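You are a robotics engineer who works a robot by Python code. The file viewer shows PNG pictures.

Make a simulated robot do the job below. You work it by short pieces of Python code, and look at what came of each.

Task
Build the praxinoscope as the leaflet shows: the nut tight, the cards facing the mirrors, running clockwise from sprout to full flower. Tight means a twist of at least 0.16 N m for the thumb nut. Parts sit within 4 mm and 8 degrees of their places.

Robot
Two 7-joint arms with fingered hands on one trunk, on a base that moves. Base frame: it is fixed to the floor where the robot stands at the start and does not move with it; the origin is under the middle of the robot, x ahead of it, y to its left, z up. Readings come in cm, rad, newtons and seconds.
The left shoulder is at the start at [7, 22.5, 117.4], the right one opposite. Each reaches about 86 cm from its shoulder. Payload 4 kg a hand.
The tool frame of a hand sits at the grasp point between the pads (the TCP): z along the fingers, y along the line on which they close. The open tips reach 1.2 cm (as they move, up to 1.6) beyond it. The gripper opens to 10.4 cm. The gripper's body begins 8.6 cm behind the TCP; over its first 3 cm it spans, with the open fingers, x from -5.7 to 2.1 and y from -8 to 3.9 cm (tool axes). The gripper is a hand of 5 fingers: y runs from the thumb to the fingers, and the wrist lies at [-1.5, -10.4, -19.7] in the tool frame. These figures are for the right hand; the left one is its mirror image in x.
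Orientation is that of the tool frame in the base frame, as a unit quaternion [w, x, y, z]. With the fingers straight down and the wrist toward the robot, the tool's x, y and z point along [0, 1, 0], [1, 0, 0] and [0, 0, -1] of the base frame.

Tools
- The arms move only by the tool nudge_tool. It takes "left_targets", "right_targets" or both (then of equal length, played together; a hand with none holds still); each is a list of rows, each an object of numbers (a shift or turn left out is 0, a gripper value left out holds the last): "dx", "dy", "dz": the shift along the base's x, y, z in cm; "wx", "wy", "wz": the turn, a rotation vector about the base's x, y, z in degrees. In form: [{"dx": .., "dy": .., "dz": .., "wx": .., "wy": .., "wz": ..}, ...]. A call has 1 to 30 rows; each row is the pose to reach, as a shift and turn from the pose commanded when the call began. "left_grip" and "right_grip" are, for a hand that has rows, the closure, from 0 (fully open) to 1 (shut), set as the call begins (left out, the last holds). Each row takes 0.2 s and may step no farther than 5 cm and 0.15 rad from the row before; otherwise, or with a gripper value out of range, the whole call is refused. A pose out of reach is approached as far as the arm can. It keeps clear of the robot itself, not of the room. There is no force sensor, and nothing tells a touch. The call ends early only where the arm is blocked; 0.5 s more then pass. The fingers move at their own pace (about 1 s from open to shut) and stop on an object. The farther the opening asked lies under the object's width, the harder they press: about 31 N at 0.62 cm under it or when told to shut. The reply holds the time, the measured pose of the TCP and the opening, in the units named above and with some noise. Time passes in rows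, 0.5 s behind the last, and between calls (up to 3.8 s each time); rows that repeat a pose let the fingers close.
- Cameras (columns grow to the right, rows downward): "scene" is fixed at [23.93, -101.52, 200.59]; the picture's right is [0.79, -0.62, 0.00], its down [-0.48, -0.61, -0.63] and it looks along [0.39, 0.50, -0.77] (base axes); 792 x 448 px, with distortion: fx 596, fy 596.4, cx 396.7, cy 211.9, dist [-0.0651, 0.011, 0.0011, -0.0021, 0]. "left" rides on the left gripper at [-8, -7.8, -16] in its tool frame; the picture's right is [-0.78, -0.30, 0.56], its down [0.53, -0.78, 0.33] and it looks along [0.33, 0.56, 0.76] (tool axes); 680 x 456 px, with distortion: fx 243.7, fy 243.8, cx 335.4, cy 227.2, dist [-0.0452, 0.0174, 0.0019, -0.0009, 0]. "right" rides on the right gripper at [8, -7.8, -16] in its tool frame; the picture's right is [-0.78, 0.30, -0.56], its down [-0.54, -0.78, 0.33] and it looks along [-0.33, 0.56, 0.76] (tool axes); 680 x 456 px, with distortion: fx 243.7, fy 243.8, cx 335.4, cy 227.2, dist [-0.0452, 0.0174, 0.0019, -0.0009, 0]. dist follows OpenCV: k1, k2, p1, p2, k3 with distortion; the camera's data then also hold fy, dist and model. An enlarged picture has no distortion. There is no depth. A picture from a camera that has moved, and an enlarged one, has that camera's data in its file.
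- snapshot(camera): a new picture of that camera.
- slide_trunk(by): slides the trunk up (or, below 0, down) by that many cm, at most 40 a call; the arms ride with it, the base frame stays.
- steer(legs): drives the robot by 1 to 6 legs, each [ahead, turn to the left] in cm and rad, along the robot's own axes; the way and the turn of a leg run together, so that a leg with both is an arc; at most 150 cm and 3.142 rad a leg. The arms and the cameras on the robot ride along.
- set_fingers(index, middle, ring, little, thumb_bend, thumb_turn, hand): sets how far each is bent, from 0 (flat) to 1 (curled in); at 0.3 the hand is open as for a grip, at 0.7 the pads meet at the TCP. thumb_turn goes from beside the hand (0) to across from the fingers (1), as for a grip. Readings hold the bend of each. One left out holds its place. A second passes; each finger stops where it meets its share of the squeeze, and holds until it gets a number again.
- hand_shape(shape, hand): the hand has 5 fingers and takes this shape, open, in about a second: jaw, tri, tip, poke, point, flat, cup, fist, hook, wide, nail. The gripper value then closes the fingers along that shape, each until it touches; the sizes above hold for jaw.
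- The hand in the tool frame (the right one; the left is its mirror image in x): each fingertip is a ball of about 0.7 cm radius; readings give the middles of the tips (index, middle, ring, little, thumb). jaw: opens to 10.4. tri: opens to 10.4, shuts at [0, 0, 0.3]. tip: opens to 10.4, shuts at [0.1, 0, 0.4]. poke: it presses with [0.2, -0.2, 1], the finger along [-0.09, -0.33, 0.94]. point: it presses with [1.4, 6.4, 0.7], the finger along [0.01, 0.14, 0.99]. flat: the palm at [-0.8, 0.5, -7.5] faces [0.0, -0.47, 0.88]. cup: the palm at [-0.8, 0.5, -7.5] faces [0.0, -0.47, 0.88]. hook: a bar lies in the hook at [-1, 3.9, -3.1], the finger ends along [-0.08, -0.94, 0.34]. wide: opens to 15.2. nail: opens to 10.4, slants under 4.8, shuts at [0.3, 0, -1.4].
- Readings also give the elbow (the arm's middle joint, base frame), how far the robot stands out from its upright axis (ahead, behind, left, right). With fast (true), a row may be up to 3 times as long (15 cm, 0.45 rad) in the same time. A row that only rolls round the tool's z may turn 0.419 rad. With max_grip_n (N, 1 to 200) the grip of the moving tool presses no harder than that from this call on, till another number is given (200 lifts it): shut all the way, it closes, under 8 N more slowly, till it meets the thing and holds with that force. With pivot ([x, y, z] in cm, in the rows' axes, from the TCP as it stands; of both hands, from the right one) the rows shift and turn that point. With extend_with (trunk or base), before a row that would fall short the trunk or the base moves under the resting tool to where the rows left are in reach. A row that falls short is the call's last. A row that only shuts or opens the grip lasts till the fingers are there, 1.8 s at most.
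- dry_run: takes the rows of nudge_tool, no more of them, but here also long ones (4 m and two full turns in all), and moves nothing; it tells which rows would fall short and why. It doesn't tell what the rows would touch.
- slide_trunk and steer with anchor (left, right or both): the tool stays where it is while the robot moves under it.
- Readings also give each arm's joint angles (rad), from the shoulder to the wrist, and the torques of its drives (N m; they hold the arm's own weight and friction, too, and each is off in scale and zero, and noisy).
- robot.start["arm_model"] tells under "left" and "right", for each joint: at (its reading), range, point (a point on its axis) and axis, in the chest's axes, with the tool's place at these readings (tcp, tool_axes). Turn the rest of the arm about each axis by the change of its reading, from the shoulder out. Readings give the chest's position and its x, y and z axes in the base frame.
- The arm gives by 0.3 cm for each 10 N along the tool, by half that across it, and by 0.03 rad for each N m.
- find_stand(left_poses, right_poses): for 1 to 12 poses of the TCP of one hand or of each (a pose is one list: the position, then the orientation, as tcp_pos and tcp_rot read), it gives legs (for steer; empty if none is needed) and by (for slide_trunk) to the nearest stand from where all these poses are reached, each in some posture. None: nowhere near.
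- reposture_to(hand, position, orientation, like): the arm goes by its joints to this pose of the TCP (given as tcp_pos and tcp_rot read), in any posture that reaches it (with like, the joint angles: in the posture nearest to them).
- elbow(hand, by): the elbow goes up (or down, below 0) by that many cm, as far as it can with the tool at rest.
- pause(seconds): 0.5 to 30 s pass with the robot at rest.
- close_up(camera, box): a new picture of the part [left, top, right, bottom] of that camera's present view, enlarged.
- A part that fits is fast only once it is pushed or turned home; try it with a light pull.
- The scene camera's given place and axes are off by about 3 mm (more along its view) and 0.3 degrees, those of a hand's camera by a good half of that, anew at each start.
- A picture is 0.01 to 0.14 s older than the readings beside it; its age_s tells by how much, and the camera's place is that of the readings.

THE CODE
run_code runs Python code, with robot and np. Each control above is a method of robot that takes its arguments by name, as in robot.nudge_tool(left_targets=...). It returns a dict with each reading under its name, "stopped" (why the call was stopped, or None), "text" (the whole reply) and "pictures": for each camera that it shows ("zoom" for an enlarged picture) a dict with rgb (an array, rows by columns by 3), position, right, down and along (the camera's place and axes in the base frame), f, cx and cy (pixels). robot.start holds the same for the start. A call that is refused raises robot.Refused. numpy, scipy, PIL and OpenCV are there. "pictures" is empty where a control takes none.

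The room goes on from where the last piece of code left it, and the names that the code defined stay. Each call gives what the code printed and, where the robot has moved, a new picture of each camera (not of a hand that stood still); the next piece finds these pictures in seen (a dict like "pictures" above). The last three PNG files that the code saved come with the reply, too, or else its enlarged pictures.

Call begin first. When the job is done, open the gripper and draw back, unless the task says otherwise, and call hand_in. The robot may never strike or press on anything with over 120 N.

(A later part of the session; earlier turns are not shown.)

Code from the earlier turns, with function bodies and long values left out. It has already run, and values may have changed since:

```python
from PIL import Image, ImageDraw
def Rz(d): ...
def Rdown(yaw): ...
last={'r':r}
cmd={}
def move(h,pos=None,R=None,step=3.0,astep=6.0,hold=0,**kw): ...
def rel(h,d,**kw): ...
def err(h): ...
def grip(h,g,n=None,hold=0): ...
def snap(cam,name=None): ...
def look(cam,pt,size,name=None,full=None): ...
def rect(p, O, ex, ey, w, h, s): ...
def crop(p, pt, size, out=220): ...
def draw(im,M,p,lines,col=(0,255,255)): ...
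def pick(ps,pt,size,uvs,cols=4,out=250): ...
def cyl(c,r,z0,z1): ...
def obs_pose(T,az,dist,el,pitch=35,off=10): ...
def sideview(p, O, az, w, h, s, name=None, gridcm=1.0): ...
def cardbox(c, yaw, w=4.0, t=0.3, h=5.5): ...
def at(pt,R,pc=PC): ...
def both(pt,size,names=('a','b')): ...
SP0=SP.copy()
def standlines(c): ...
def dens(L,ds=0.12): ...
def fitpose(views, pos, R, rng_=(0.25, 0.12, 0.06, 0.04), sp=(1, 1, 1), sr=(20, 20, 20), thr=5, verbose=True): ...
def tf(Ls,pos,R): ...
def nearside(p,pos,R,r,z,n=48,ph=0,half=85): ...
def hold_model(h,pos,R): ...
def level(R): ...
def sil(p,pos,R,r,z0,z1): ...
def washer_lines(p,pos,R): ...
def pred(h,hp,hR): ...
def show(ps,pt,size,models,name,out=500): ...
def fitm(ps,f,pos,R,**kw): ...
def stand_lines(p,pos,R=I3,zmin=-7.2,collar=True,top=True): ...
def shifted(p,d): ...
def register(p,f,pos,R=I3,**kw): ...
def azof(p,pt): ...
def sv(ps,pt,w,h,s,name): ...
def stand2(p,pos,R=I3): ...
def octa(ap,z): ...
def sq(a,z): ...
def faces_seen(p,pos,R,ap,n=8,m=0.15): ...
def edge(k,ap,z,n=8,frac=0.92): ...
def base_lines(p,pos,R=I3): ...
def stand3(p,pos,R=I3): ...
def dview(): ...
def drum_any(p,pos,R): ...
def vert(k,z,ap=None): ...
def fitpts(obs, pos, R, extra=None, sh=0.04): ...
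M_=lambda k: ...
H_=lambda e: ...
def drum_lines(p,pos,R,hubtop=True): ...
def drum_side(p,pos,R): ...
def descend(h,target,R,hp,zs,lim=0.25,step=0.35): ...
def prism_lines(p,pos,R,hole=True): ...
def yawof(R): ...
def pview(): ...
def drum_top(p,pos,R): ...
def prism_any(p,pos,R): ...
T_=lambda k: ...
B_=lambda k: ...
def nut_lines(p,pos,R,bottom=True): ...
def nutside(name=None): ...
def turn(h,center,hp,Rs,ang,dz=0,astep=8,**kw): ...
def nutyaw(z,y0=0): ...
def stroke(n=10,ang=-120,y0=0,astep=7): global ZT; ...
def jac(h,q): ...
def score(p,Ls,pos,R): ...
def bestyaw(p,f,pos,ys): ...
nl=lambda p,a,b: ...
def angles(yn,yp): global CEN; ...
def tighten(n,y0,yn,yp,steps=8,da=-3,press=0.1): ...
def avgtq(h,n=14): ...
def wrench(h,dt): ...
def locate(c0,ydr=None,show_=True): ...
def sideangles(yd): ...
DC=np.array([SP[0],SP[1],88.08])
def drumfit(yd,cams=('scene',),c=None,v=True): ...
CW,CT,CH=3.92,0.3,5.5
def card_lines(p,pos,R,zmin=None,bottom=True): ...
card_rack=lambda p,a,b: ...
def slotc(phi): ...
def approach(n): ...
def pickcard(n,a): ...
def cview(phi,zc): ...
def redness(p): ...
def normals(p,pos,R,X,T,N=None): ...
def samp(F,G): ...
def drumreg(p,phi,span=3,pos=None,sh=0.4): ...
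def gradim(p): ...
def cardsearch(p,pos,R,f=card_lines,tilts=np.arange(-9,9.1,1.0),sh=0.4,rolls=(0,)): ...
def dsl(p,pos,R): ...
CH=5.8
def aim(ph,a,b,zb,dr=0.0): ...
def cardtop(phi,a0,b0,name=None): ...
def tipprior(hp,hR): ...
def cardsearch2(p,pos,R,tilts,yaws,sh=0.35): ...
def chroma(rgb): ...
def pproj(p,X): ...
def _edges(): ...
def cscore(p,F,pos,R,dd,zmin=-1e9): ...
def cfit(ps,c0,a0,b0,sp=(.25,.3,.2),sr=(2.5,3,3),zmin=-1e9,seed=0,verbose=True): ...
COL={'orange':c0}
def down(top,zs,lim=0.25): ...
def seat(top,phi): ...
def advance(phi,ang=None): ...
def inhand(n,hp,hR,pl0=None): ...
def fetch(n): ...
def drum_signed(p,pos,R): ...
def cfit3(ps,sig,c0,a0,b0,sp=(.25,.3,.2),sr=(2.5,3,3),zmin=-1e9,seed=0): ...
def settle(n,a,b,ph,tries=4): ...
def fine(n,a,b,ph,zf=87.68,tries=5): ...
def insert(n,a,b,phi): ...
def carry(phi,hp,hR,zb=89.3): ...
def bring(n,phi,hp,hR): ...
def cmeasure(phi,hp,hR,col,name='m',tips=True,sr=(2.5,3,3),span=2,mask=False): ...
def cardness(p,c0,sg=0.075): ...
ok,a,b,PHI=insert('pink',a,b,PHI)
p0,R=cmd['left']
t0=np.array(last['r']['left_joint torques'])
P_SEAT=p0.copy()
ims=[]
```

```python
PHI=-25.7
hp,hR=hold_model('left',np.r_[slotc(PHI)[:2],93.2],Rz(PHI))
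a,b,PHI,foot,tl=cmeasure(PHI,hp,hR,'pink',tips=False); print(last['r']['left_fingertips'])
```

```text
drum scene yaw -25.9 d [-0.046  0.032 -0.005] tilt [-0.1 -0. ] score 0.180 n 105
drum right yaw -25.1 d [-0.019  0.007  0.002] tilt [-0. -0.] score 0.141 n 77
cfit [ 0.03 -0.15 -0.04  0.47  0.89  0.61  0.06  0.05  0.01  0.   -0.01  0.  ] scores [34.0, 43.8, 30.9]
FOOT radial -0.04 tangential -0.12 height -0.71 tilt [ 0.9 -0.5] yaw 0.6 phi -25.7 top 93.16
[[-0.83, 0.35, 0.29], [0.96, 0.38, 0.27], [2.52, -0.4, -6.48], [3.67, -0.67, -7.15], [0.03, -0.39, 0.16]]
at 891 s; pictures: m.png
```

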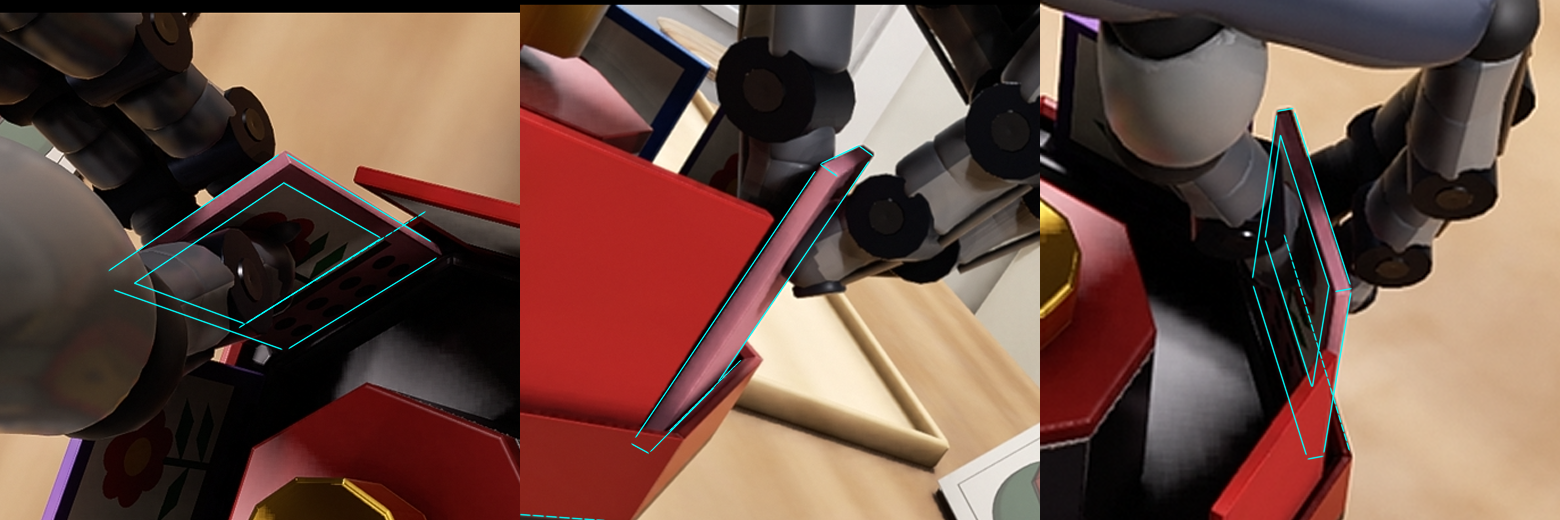

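```python
c=a-[0,0,2]
ims=[look(cam,c,6)['rgb'][:445] for cam in ('left','right')]; Image.fromarray(np.hstack(ims)).save('m.png'); look('scene',c,8,'s')
print(last['r']['text'])
```

```text
clock: 890.7
left_tcp_pos: [75.45, -52.84, 91.81]
left_tcp_rot: [0.021, 0.856, 0.516, 0.014]
left_grip_width: 0.0
left_shape: tri
left_bend: [0.71, 0.71, 1.0, 1.0, 0.7, 1.0]
left_fingertips: [[-0.83, 0.35, 0.29], [0.96, 0.38, 0.27], [2.52, -0.4, -6.48], [3.67, -0.67, -7.15], [0.03, -0.39, 0.16]]
left_joint angles: [1.311, 0.009, -1.585, 1.347, 0.74, -1.075, 1.018]
left_joint torques: [17.47, -2.6, 7.34, 1.22, -0.61, 0.35, -0.19]
left_elbow: [57.0, -16.47, 113.44]
right_tcp_pos: [82.96, -60.86, 90.26]
right_tcp_rot: [0.09, 0.221, 0.901, 0.363]
right_grip_width: 0.03
right_shape: poke
right_bend: [0.71, 0.93, 0.95, 0.96, 1.0, 1.0]
right_fingertips: [[0.21, 0.1, 0.33], [-0.91, -0.45, -4.65], [-2.46, -0.69, -5.52], [-3.7, -0.91, -6.28], [0.64, -0.27, -4.17]]
right_joint angles: [0.709, 0.71, -0.703, 0.988, 2.436, -1.007, -1.674]
right_joint torques: [12.08, 10.34, 6.81, 3.25, 0.92, -0.05, 0.1]
right_elbow: [44.18, -80.7, 103.53]
left joints allow a turn about the tool's z of: [1.571, -1.047]
trunk travel left (down, up): [-71.7, 22.3]
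robot x, y, heading: [18.05, -38.06, 0.021]
stands out: [68.6, 27.0, 30.8, 50.9]
chest position: [18.29, -38.08, 122.3]
chest axes: [[0.9999, 0.0168, -0.0002], [-0.0168, 0.9999, 0.0002], [0.0002, -0.0002, 1.0]]
at 891 s; pictures: m.png, s.png
```

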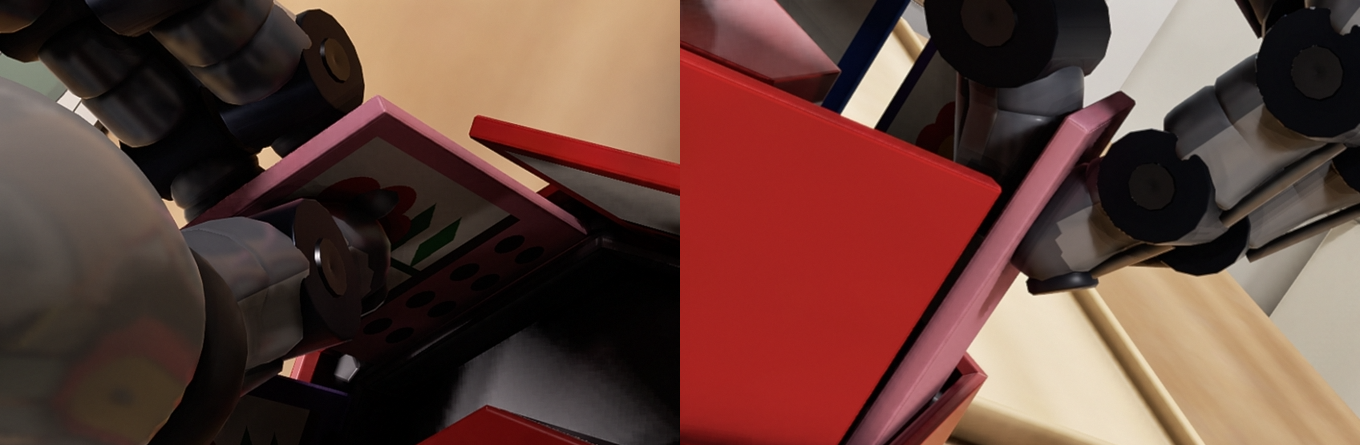

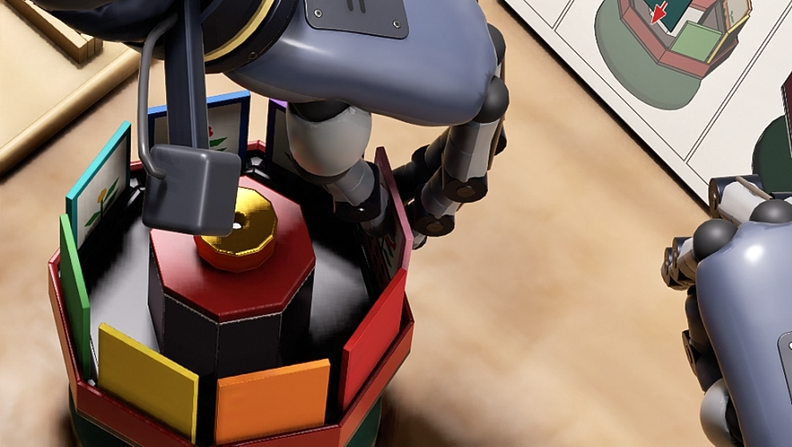

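```python
hp,hR=hold_model('left',a,b)
rel('left',Rz(PHI)@[0.02,0.07,0],hold=1)
ok=down(a[2],[92.95,92.7])
a,b,PHI,foot,tl=cmeasure(PHI,hp,hR,'pink',tips=False); print(last['r']['left_fingertips'])
```

```text
z 92.95 err [ 0.047 -0.061  0.198] dtq [ 0.7  0.3 -0.7 -0.3  0.3  0.   0. ]
held up
drum scene yaw -25.6 d [ 0.081  0.019 -0.023] tilt [-0.  -0.1] score 0.182 n 101
drum right yaw -26.2 d [ 0.165 -0.005  0.008] tilt [ 0.2 -0. ] score 0.116 n 69
cfit [-0.1  -0.06  0.15 -0.27  0.53  0.92  0.03  0.01  0.   -0.   -0.    0.  ] scores [34.9, 43.0, 28.1]
FOOT radial -0.16 tangential -0.12 height -0.78 tilt [ 1.4 -0.2] yaw 1.6 phi -25.8 top 93.10
[[-0.9, 0.43, 0.29], [0.96, 0.38, 0.27], [2.52, -0.4, -6.48], [3.67, -0.67, -7.15], [0.03, -0.39, 0.16]]
at 892 s; pictures: scene, m.png
```

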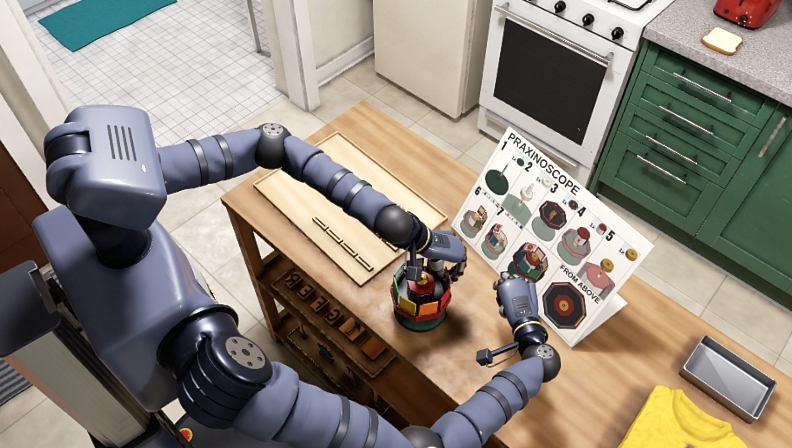

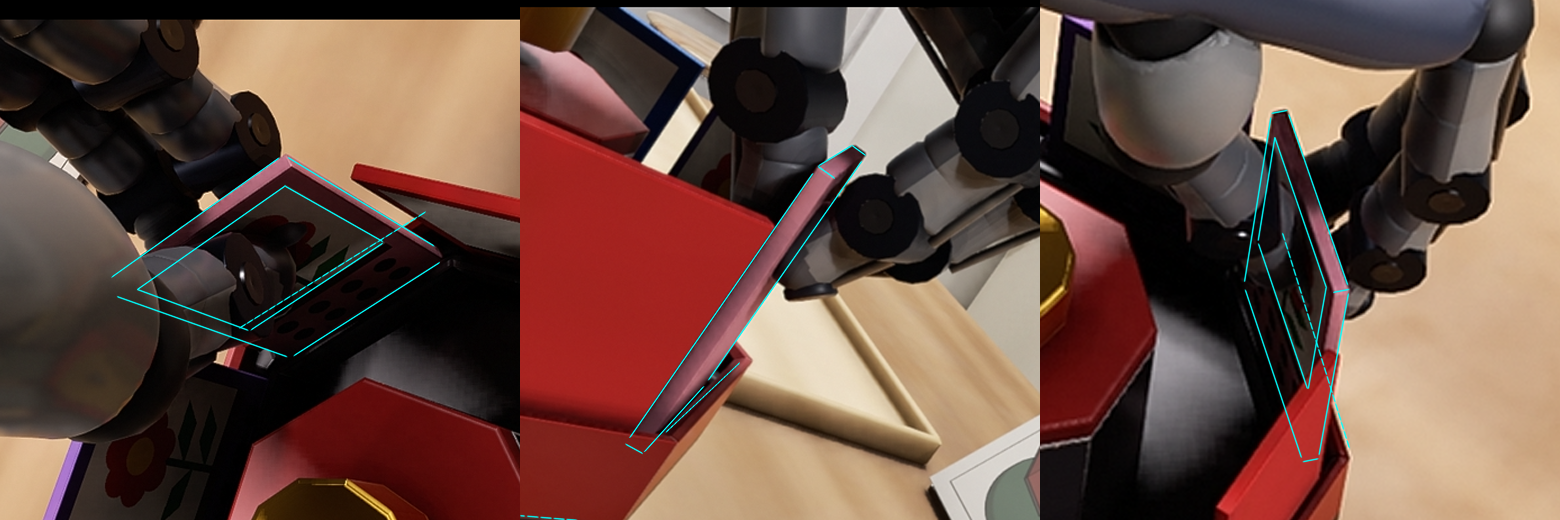

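```python
rel('left',[0,0,0.55],step=0.3,hold=1)
hp,hR=hold_model('left',a+[0,0,0.42],b)
a,b,PHI,foot,tl=cmeasure(PHI,hp,hR,'pink',tips=False)
ok,a,b,PHI=fine('pink',a,b,PHI,zf=87.7); print(ok,last['r']['left_fingertips'])
```

```text
drum scene yaw -25.2 d [-0.049  0.035  0.001] tilt [-0.1 -0. ] score 0.176 n 102
drum right yaw -24.6 d [-0.028  0.055 -0.023] tilt [0.1 0. ] score 0.159 n 77
cfit [ 0.19  0.11 -0.08  0.84  1.98  0.68  0.12  0.1   0.01  0.01 -0.01  0.  ] scores [39.8, 60.1, 33.0]
FOOT radial -0.13 tangential -0.02 height -0.44 tilt [ 3.4 -1. ] yaw 1.6 phi -25.0 top 93.43
drum scene yaw -25.1 d [-0.036  0.038 -0.021] tilt [-0.1 -0.1] score 0.175 n 102
drum right yaw -24.7 d [-0.029  0.054 -0.03 ] tilt [0.1 0. ] score 0.166 n 78
cfit [ 0.02 -0.12  0.14 -0.31  3.59  0.04  0.09  0.21  0.03  0.   -0.02  0.02] scores [46.9, 46.9, 42.7]
FOOT radial -0.30 tangential -0.15 height -0.23 tilt [4.6 0. ] yaw 0.4 phi -24.9 top 93.63
drum scene yaw -25.0 d [-0.035  0.035 -0.025] tilt [-0.1 -0.1] score 0.180 n 106
drum right yaw -24.8 d [-0.034  0.061 -0.016] tilt [ 0. -0.] score 0.163 n 79
cfit [ 0.01 -0.01  0.08  0.02 -0.1  -0.33  0.13  0.12  0.03  0.   -0.03  0.02] scores [43.7, 45.7, 47.6]
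FOOT radial -0.17 tangential -0.09 height -0.15 tilt [ 1.3 -0. ] yaw -0.2 phi -24.9 top 93.73
drum scene yaw -25.2 d [-0.038  0.029 -0.007] tilt [-0.1 -0. ] score 0.182 n 106
drum right yaw -24.8 d [-0.031  0.062 -0.033] tilt [ 0. -0.] score 0.163 n 79
cfit [-0.04 -0.   -0.07  0.08 -0.45  1.02  0.17  0.16  0.04  0.   -0.02  0.02] scores [43.0, 53.1, 41.3]
FOOT radial -0.10 tangential -0.03 height -0.22 tilt [-0.1 -0.1] yaw 1.0 phi -25.0 top 93.66
drum scene yaw -25.3 d [-0.039  0.03  -0.002] tilt [-0.1 -0. ] score 0.180 n 105
drum right yaw -25.3 d [ 0.02   0.027 -0.014] tilt [-0.1 -0. ] score 0.152 n 76
cfit [-0.02  0.01  0.04 -0.02  0.18 -0.56  0.08  0.09  0.01 -0.   -0.01  0.01] scores [40.2, 58.5, 42.7]
FOOT radial -0.09 tangential 0.02 height -0.18 tilt [ 0.2 -0. ] yaw 0.0 phi -25.3 top 93.70
drum scene yaw -25.1 d [-0.034  0.04  -0.027] tilt [-0.1 -0.1] score 0.176 n 102
drum right yaw -25.1 d [0.036 0.001 0.006] tilt [-0.2 -0. ] score 0.146 n 76
cfit [-0.03 -0.06  0.02 -0.03  0.2  -0.09  0.05  0.12  0.01 -0.    0.    0.01] scores [41.3, 58.4, 42.9]
FOOT radial -0.10 tangential -0.06 height -0.16 tilt [0.4 0. ] yaw -0.3 phi -25.1 top 93.72
False [[-0.9, 0.47, 0.32], [0.96, 0.38, 0.27], [2.52, -0.4, -6.48], [3.67, -0.67, -7.15], [0.03, -0.39, 0.16]]
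at 897 s; pictures: scene, left, m.png
```

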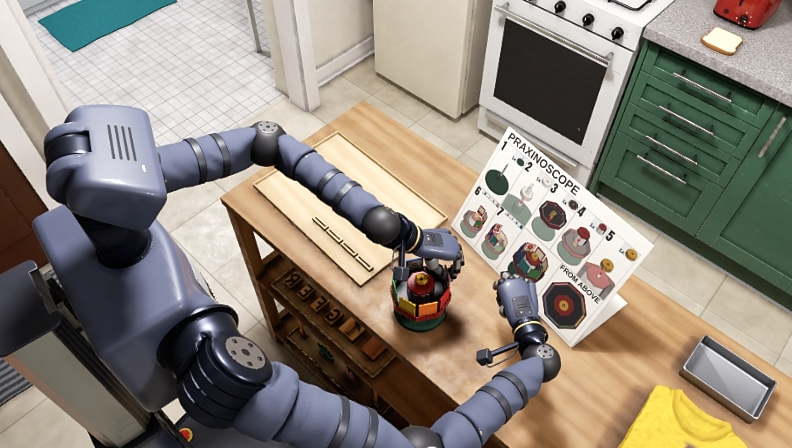

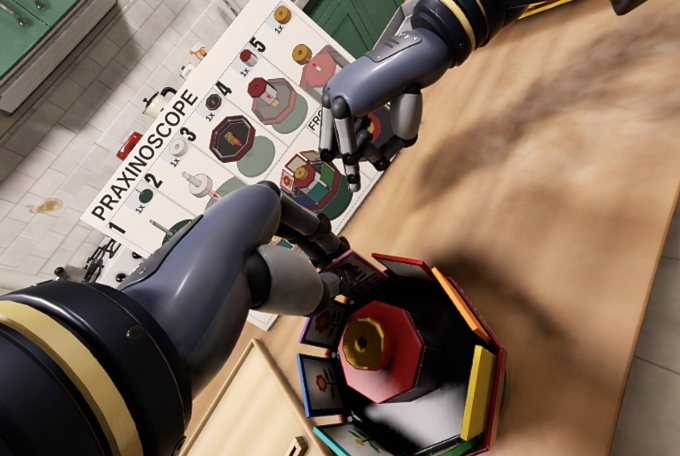

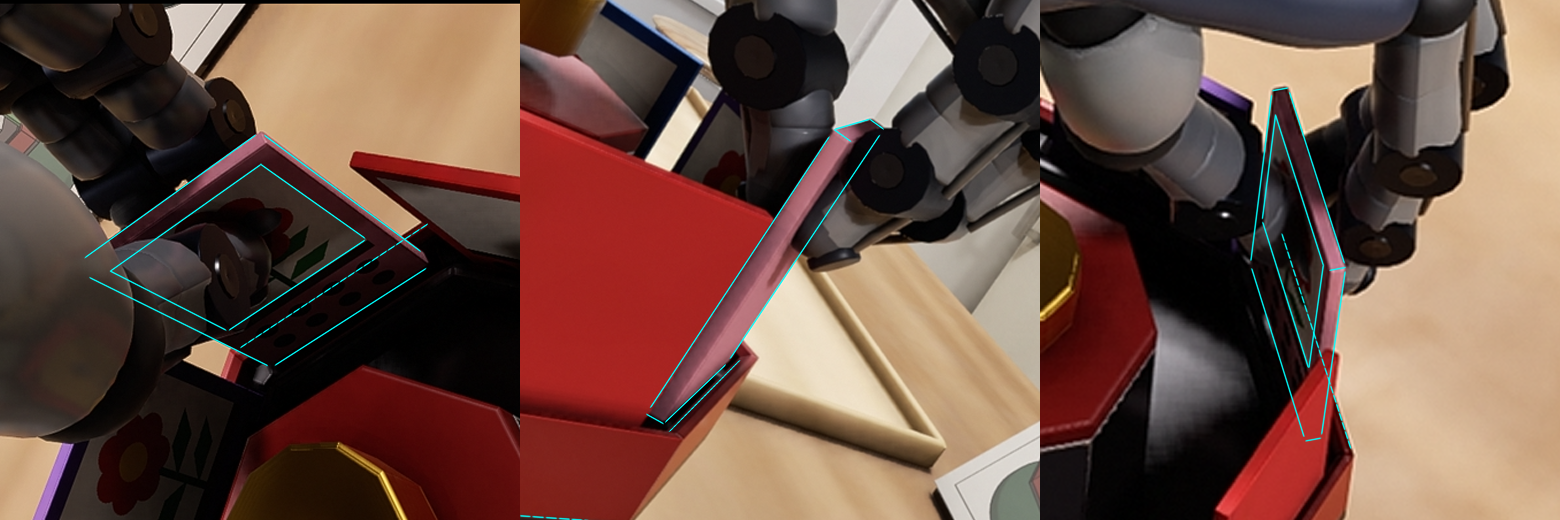

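```python
print(cmd['left'][0],np.degrees((Rz(-PHI)@(-cmd['left'][1][:,2]))[:2]),err('left'))
pr=look('right',DC+3*Rz(PHI)@[1,0,0]+[0,0,5],10); e=Rz(PHI)@[1,0,0]
s=rect(pr,DC-1*e+[0,0,9],e,[0,0,-1],10,8,80).copy()
ps=look('scene',DC+3*Rz(PHI)@[1,0,0]+[0,0,5],10)
Image.fromarray(s).save('m.png'); Image.fromarray(ps['rgb']).save('s.png')
```

```text
[ 75.563 -52.509  92.009] [-9.625  0.727] (array([-0.073,  0.059,  0.191]), array([-0.303,  0.304, -0.328]))
at 897 s; pictures: m.png, s.png
```

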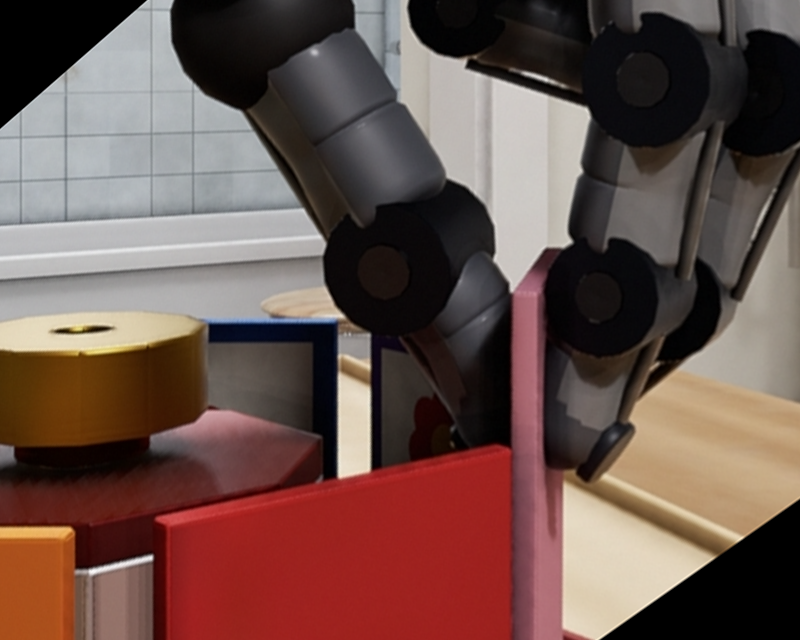

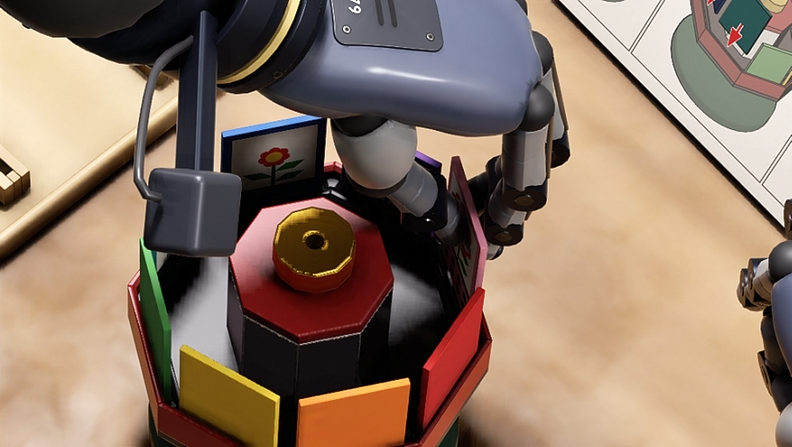

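```python
hp,hR=hold_model('left',a,b)
rel('left',Rz(PHI)@[0.11,0.06,-0.27],step=0.3,hold=1)
a,b,PHI,foot,tl=cmeasure(PHI,hp,hR,'pink',tips=False)
```

```text
drum scene yaw -25.2 d [-0.038  0.029 -0.006] tilt [-0.1 -0.1] score 0.175 n 102
drum right yaw -24.9 d [0.025 0.007 0.005] tilt [-0.1 -0. ] score 0.154 n 79
cfit [ 0.07  0.03  0.01  0.25  0.76 -0.    0.06  0.12  0.01 -0.    0.    0.01] scores [40.8, 58.1, 44.0]
FOOT radial 0.02 tangential 0.05 height -0.42 tilt [ 1.1 -0.2] yaw -0.3 phi -25.1 top 93.45
at 897 s; pictures: scene, m.png
```

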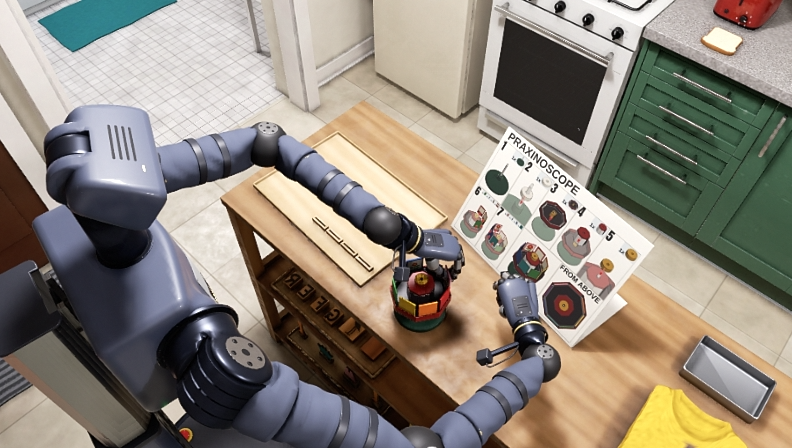

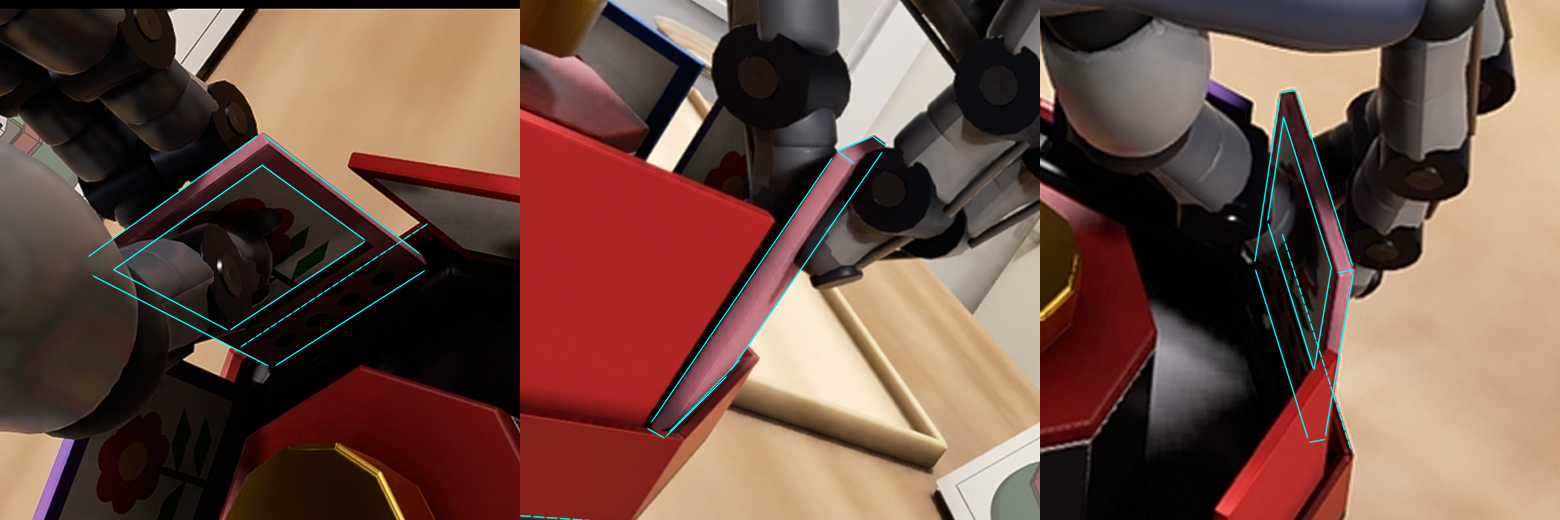

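```python
hp,hR=hold_model('left',a,b)
ok=down(a[2],[93.15,92.9,92.65,92.4])
a,b,PHI,foot,tl=cmeasure(PHI,hp,hR,'pink',tips=False)
pr=look('right',DC+3*Rz(PHI)@[1,0,0]+[0,0,5],10); e=Rz(PHI)@[1,0,0]
Image.fromarray(rect(pr,DC-1*e+[0,0,9],e,[0,0,-1],10,8,60)).save('r.png')
```

```text
z 93.15 err [-0.098 -0.129  0.325] dtq [ 0.4 -0.3  0.1 -0.3 -0.1 -0.   0.1]
z 92.90 err [0.062 0.051 0.165] dtq [ 0.7  0.6 -0.6 -0.5  0.  -0.2  0.1]
z 92.65 err [0.032 0.011 0.275] dtq [ 0.1 -0.1 -0.8 -0.8  0.  -0.1 -0. ]
z 92.40 err [-0.078 -0.049  0.395] dtq [ 0.2 -0.2 -0.7 -0.8  0.  -0.1  0. ]
drum scene yaw -24.6 d [0.001 0.047 0.005] tilt [-0.1 -0. ] score 0.175 n 100
drum right yaw -24.2 d [0.067 0.009 0.014] tilt [-0.1 -0. ] score 0.149 n 77
cfit [-0.11 -0.12  0.06 -0.11 -1.25 -0.    0.1   0.13  0.01  0.01 -0.    0.  ] scores [27.3, 37.2, 28.8]
FOOT radial 0.01 tangential -0.14 height -1.42 tilt [-0.1 -0.1] yaw -0.9 phi -24.5 top 92.46
at 899 s; pictures: scene, left, m.png, r.png
```

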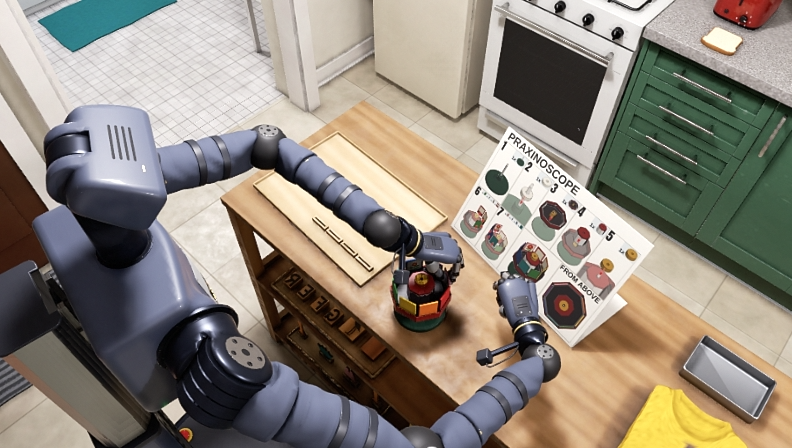

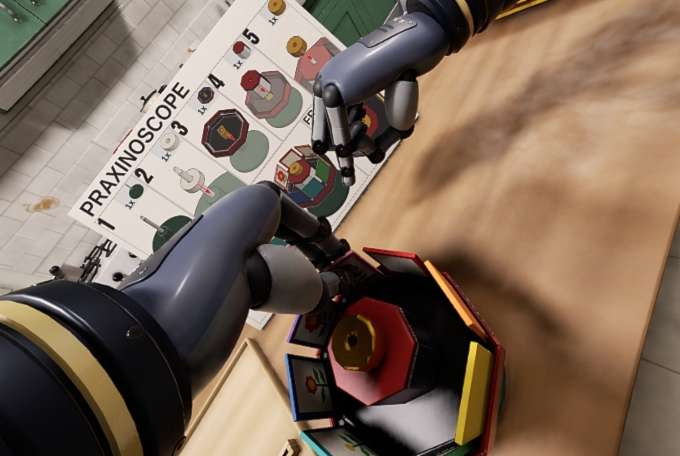

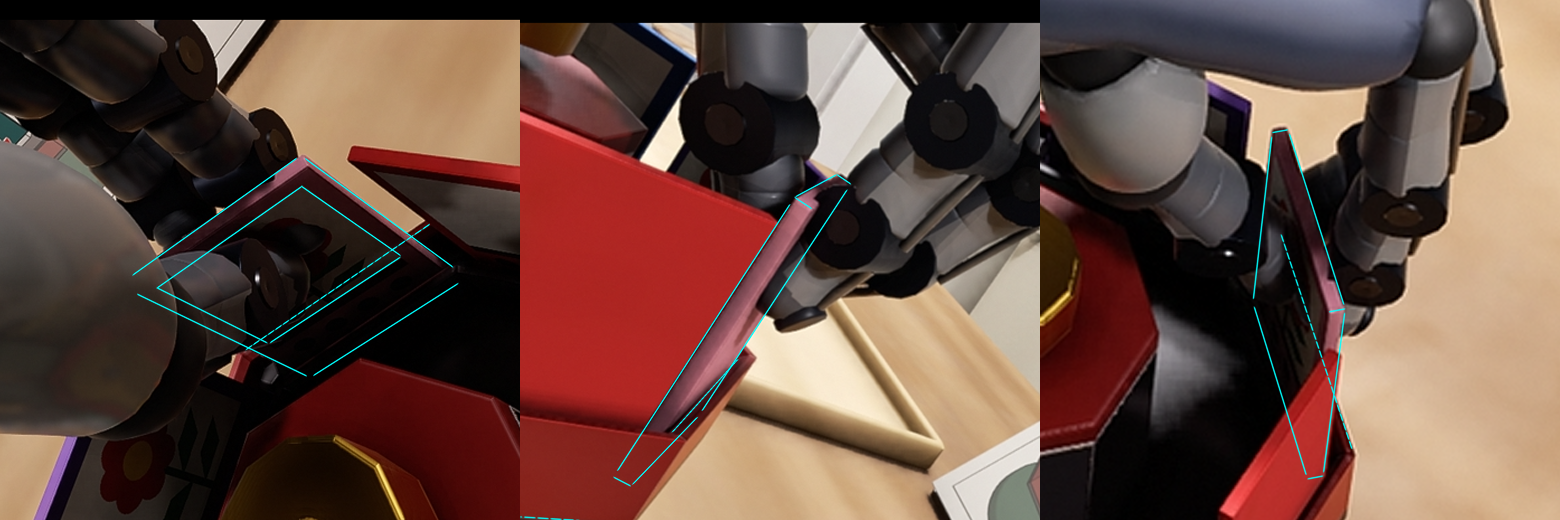

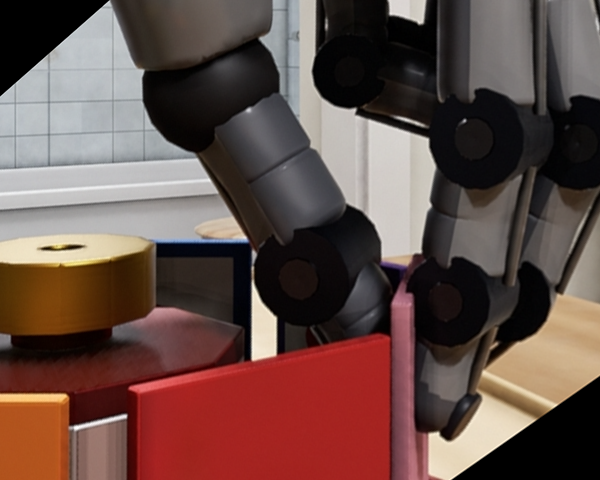

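```python
grip('left',0.89,8,hold=3); print(last['r']['left_grip_width'],last['r']['left_fingertips'])
pr=look('right',DC+3*Rz(PHI)@[1,0,0]+[0,0,4],10); e=Rz(PHI)@[1,0,0]
Image.fromarray(rect(pr,DC-1*e+[0,0,8],e,[0,0,-1],10,9,60)).save('r.png'); look('left',slotc(PHI)+[0,0,3],8,'l'); look('scene',DC+[0,0,2],17,'s');
```

```text
1.22 [[-0.97, 1.26, 0.34], [0.87, 1.36, 0.39], [2.52, -0.67, -5.46], [3.55, -0.84, -6.17], [0.02, -1.27, 0.35]]
at 901 s; pictures: scene, left, r.png, l.png, s.png
```

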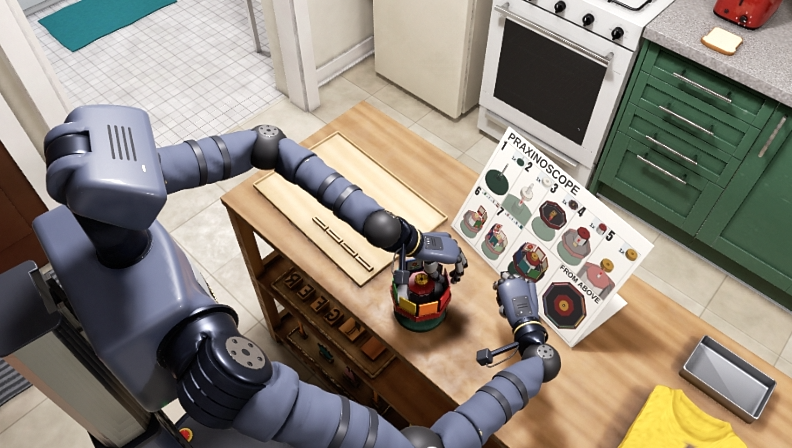

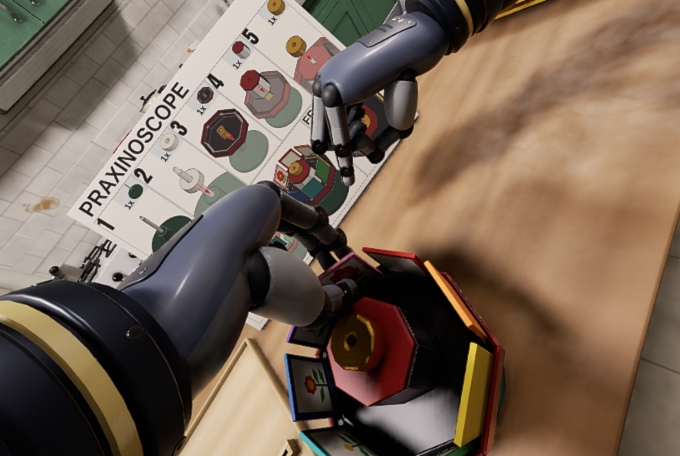

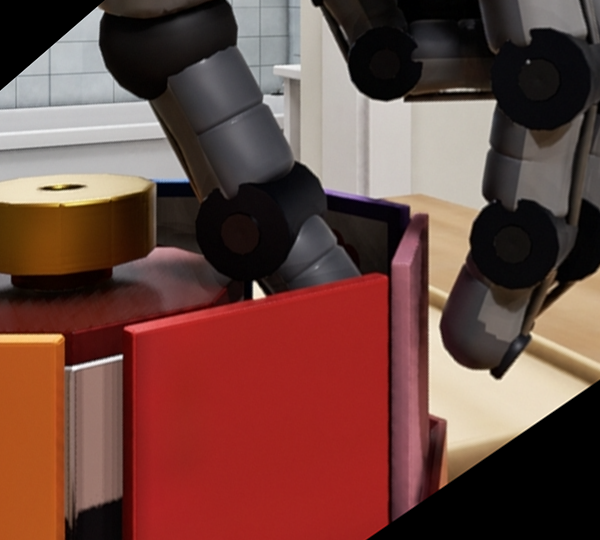

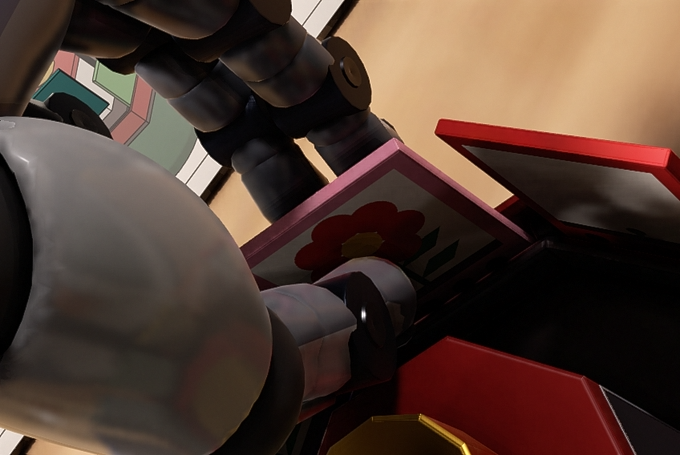

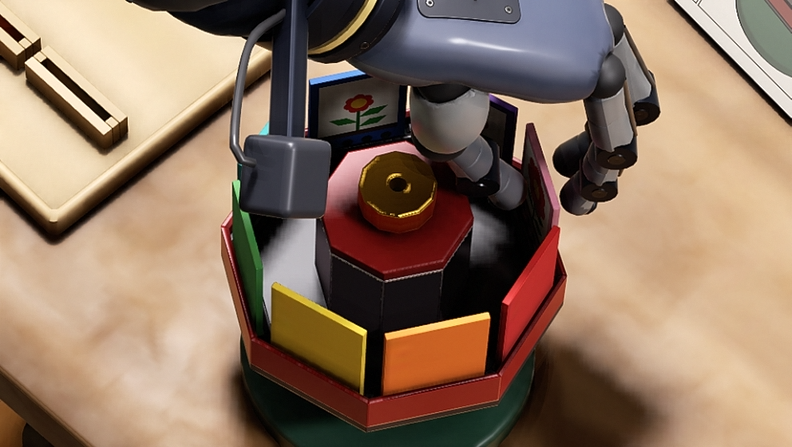

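```python
rel('left',[0,0,3],step=0.5); rel('left',[0,0,4],step=1.5)
move('left',[DC[0]+7,DC[1]+6,100],Rdown(-10),step=2,astep=4,hold=2)
fl=snap('left'); fr=snap('right')
pl=look('left',DC+[0,0,2],17,full=fl); pr=look('right',DC+[0,0,2],16,full=fr); ps=look('scene',DC+[0,0,2],17)
Image.fromarray(np.hstack([pl['rgb'][:445],pr['rgb'][:445]])).save('m.png'); Image.fromarray(ps['rgb']).save('s.png')
ds=drumreg(ps,PHI,3); dr=drumreg(pr,yawof(ds[1]),1)
```

```text
drum scene yaw -24.6 d [-0.026  0.05   0.027] tilt [-0.1 -0. ] score 0.173 n 102
drum right yaw -24.5 d [ 0.046 -0.013  0.021] tilt [-0.1  0. ] score 0.156 n 83
at 905 s; pictures: scene, left, m.png, s.png
```

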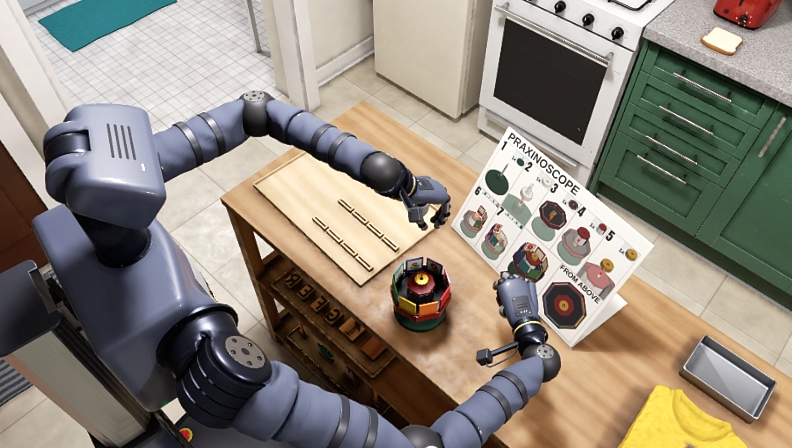

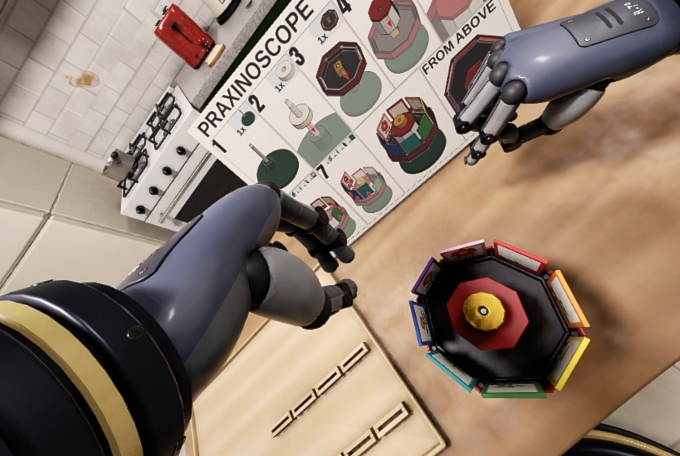

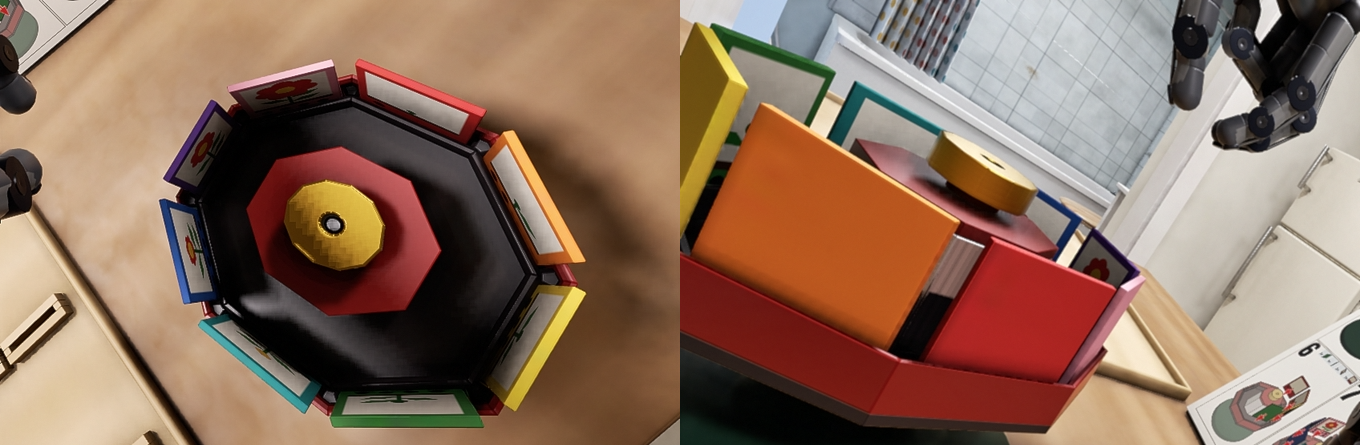

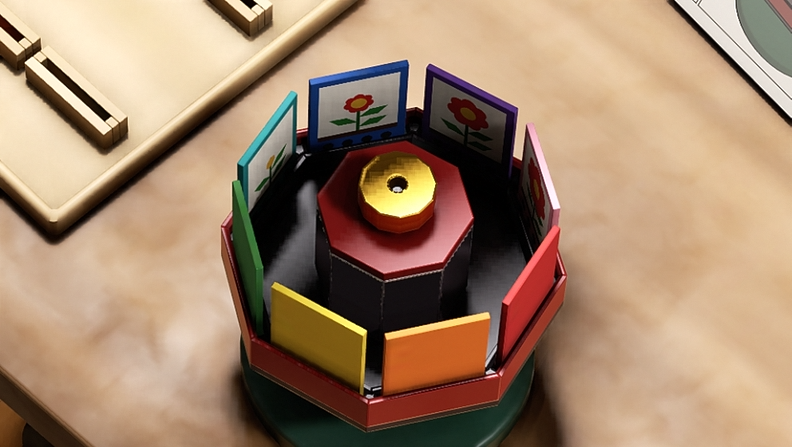

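```python
PHI=-24.55; COL['red']=np.array([0.66,0.17,0.17])
qs=shifted(ps,ds[0]-DC); qr=shifted(pr,dr[0]-DC)
names=['pink','red','orange','yellow','green','teal','blue','purple']; L=[]
for k,n in enumerate(names):
    ph=PHI-45*k; a0=np.r_[slotc(ph)[:2],92.1]; b0=Rz(ph)
    use=[pl,qs]+([qr] if n in ('pink','red','orange') else [])
    a,b,qq=cfit3(use,[0.08,0.02,0.02][:len(use)],COL[n],a0,b0,sp=(.15,.15,.15),sr=(2,3,2),zmin=88.2)
    cen=Rz(-ph)@(a+b@[0,0,-CH/2]-(a0-[0,0,CH/2]))
    print('   ',n,'centre off',np.round(cen,2),'top %.2f'%a[2],'tilt',np.round(np.degrees((Rz(-ph)@b[:,2])[:2]),1),'yaw %.1f'%((yawof(b)-ph+180)%360-180)); L.append((a0,b0))
print('stand',ds[0],'from first place %.2f'%np.linalg.norm(ds[0][:2]-SP0[:2]))
ims=[draw(*crop(p,DC+[0,0,2],16,700),p,sum([tf(card_lines(p,a,b,zmin=-4.0),a,b) for a,b in L],[])) for p in (pl,qs)]
Image.fromarray(np.hstack(ims)).save('m.png')
```

```text
cfit [-0.02  0.    0.08 -0.1  -1.   -0.71  0.    0.09  0.01  0.   -0.   -0.  ] scores [51.1, 28.9, 31.7]
    pink centre off [ 0.01 -0.    0.09] top 92.18 tilt [-1.   0.1] yaw -0.7
cfit [ 0.09  0.02 -0.03  0.76 -0.26 -0.17 -0.01  0.12 -0.   -0.01  0.01  0.01] scores [49.5, 23.8, 29.3]
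    red centre off [ 0.1   0.04 -0.03] top 92.06 tilt [-0.3 -0.8] yaw -0.2
cfit [ 0.14  0.08 -0.04 -0.57  0.72  1.68 -0.07  0.14 -0.    0.01  0.01  0.01] scores [40.3, 18.9, 36.5]
    orange centre off [ 0.11  0.06 -0.04] top 92.06 tilt [0.7 0.6] yaw 1.7
cfit [ 0.02  0.11  0.21 -0.12 -0.    0.88 -0.05  0.08  0.01  0.  ] scores [70.4, 29.1]
    yellow centre off [0.02 0.1  0.21] top 92.31 tilt [-0.   0.1] yaw 0.9
cfit [-0.04  0.07  0.21  0.    0.21 -0.   -0.03  0.09  0.01  0.  ] scores [84.5, 36.7]
    green centre off [-0.05  0.07  0.21] top 92.31 tilt [ 0.2 -0. ] yaw -0.0
cfit [-0.09  0.08  0.   -0.16  0.21  0.07 -0.03  0.07  0.    0.  ] scores [66.2, 50.6]
    teal centre off [-0.1   0.08  0.  ] top 92.10 tilt [0.2 0.2] yaw 0.1
cfit [-0.18  0.04  0.19 -0.03 -0.03  0.92 -0.07  0.08  0.    0.  ] scores [74.7, 80.9]
    blue centre off [-0.18  0.03  0.19] top 92.29 tilt [-0.  0.] yaw 0.9
cfit [ 0.02 -0.01  0.01  1.51 -3.5   0.41  0.01  0.08  0.   -0.  ] scores [57.8, 61.0]
    purple centre off [0.12 0.04 0.01] top 92.11 tilt [-3.5 -1.5] yaw 0.4
stand [ 70.226 -50.143  88.107] from first place 4.23
at 905 s; pictures: m.png
```

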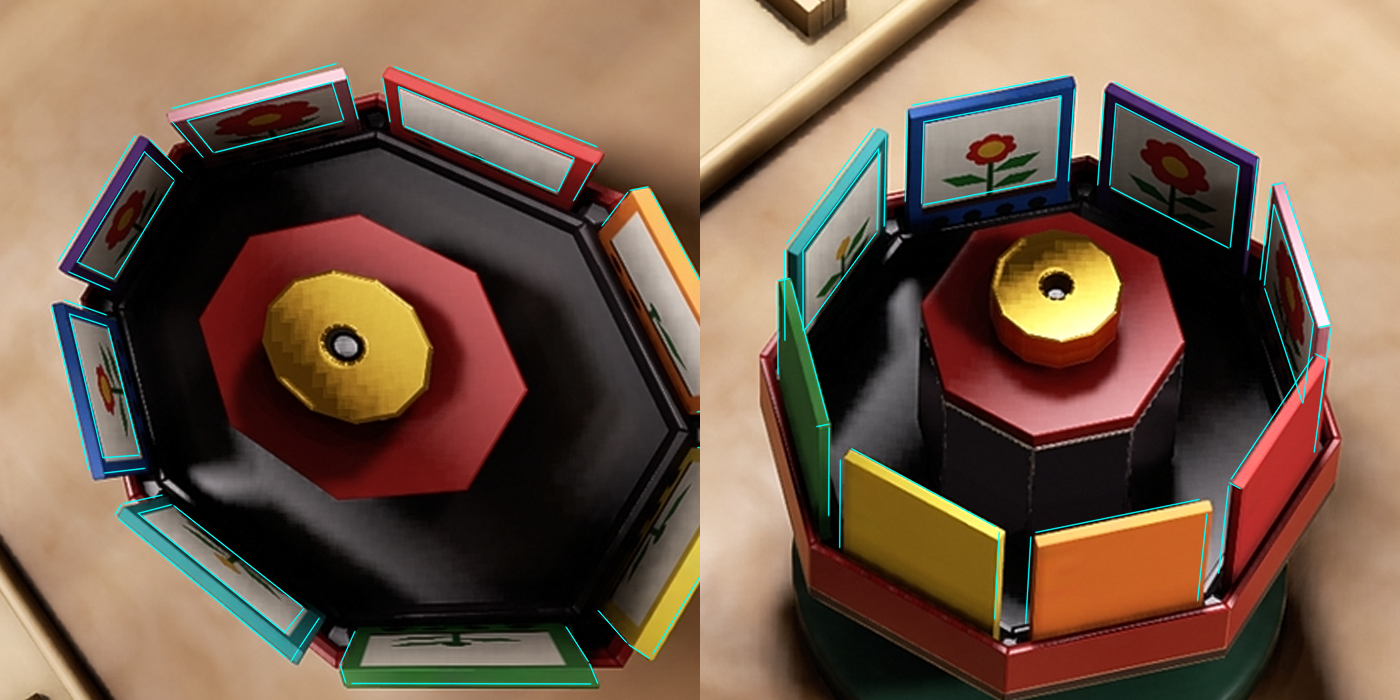

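```python
pr2=look('right',DC+[0,0,3],22); d2=drumreg(pr2,PHI,1); q=shifted(pr2,d2[0]-DC); print(q['position'])
def tops(z): return [np.array([a+b@[s*CT/2,-CW/2,z],a+b@[s*CT/2,CW/2,z]]) for a,b in L for s in (-1,1)]
im,M=crop(q,DC+[0,0,3],19,1100); im=draw(im,M,q,tops(0)); Image.fromarray(im[200:900]).save('m.png')
for k,n in enumerate(names):
    if n in ('yellow','green','teal','blue','purple'):
        a0,b0=L[k]; a,b,qq=cfit3([pl,qs,q],[0.08,0.02,0.02],COL[n],a0,b0,sp=(.15,.15,.15),sr=(2,3,2),zmin=88.2); print('   ',n,'top %.2f'%a[2])
```

```text
drum right yaw -24.6 d [ 0.032 -0.011  0.027] tilt [0. 0.] score 0.118 n 84
[ 68.404 -71.726  96.349]
cfit [-0.01  0.07  0.08  0.26  0.66  0.49  0.01  0.08  0.02 -0.02 -0.01  0.01] scores [61.1, 24.2, 22.6]
    yellow top 92.18
cfit [-0.03  0.05  0.01  0.01  1.05 -0.13 -0.01  0.09  0.01 -0.   -0.    0.  ] scores [71.9, 33.1, 26.3]
    green top 92.11
cfit [-0.09  0.09 -0.02 -0.13  0.31  0.04 -0.03  0.06  0.01 -0.   -0.    0.  ] scores [66.3, 50.2, 16.2]
    teal top 92.08
cfit [-0.19  0.04  0.19 -0.   -0.04  0.92 -0.08  0.08  0.01 -0.   -0.01  0.01] scores [74.8, 80.8, 8.0]
    blue top 92.29
cfit [-0.   -0.02  0.05  1.51 -3.43  0.4  -0.    0.09  0.    0.    0.01 -0.  ] scores [57.4, 60.8, 12.2]
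    purple top 92.15
at 905 s; pictures: m.png
```

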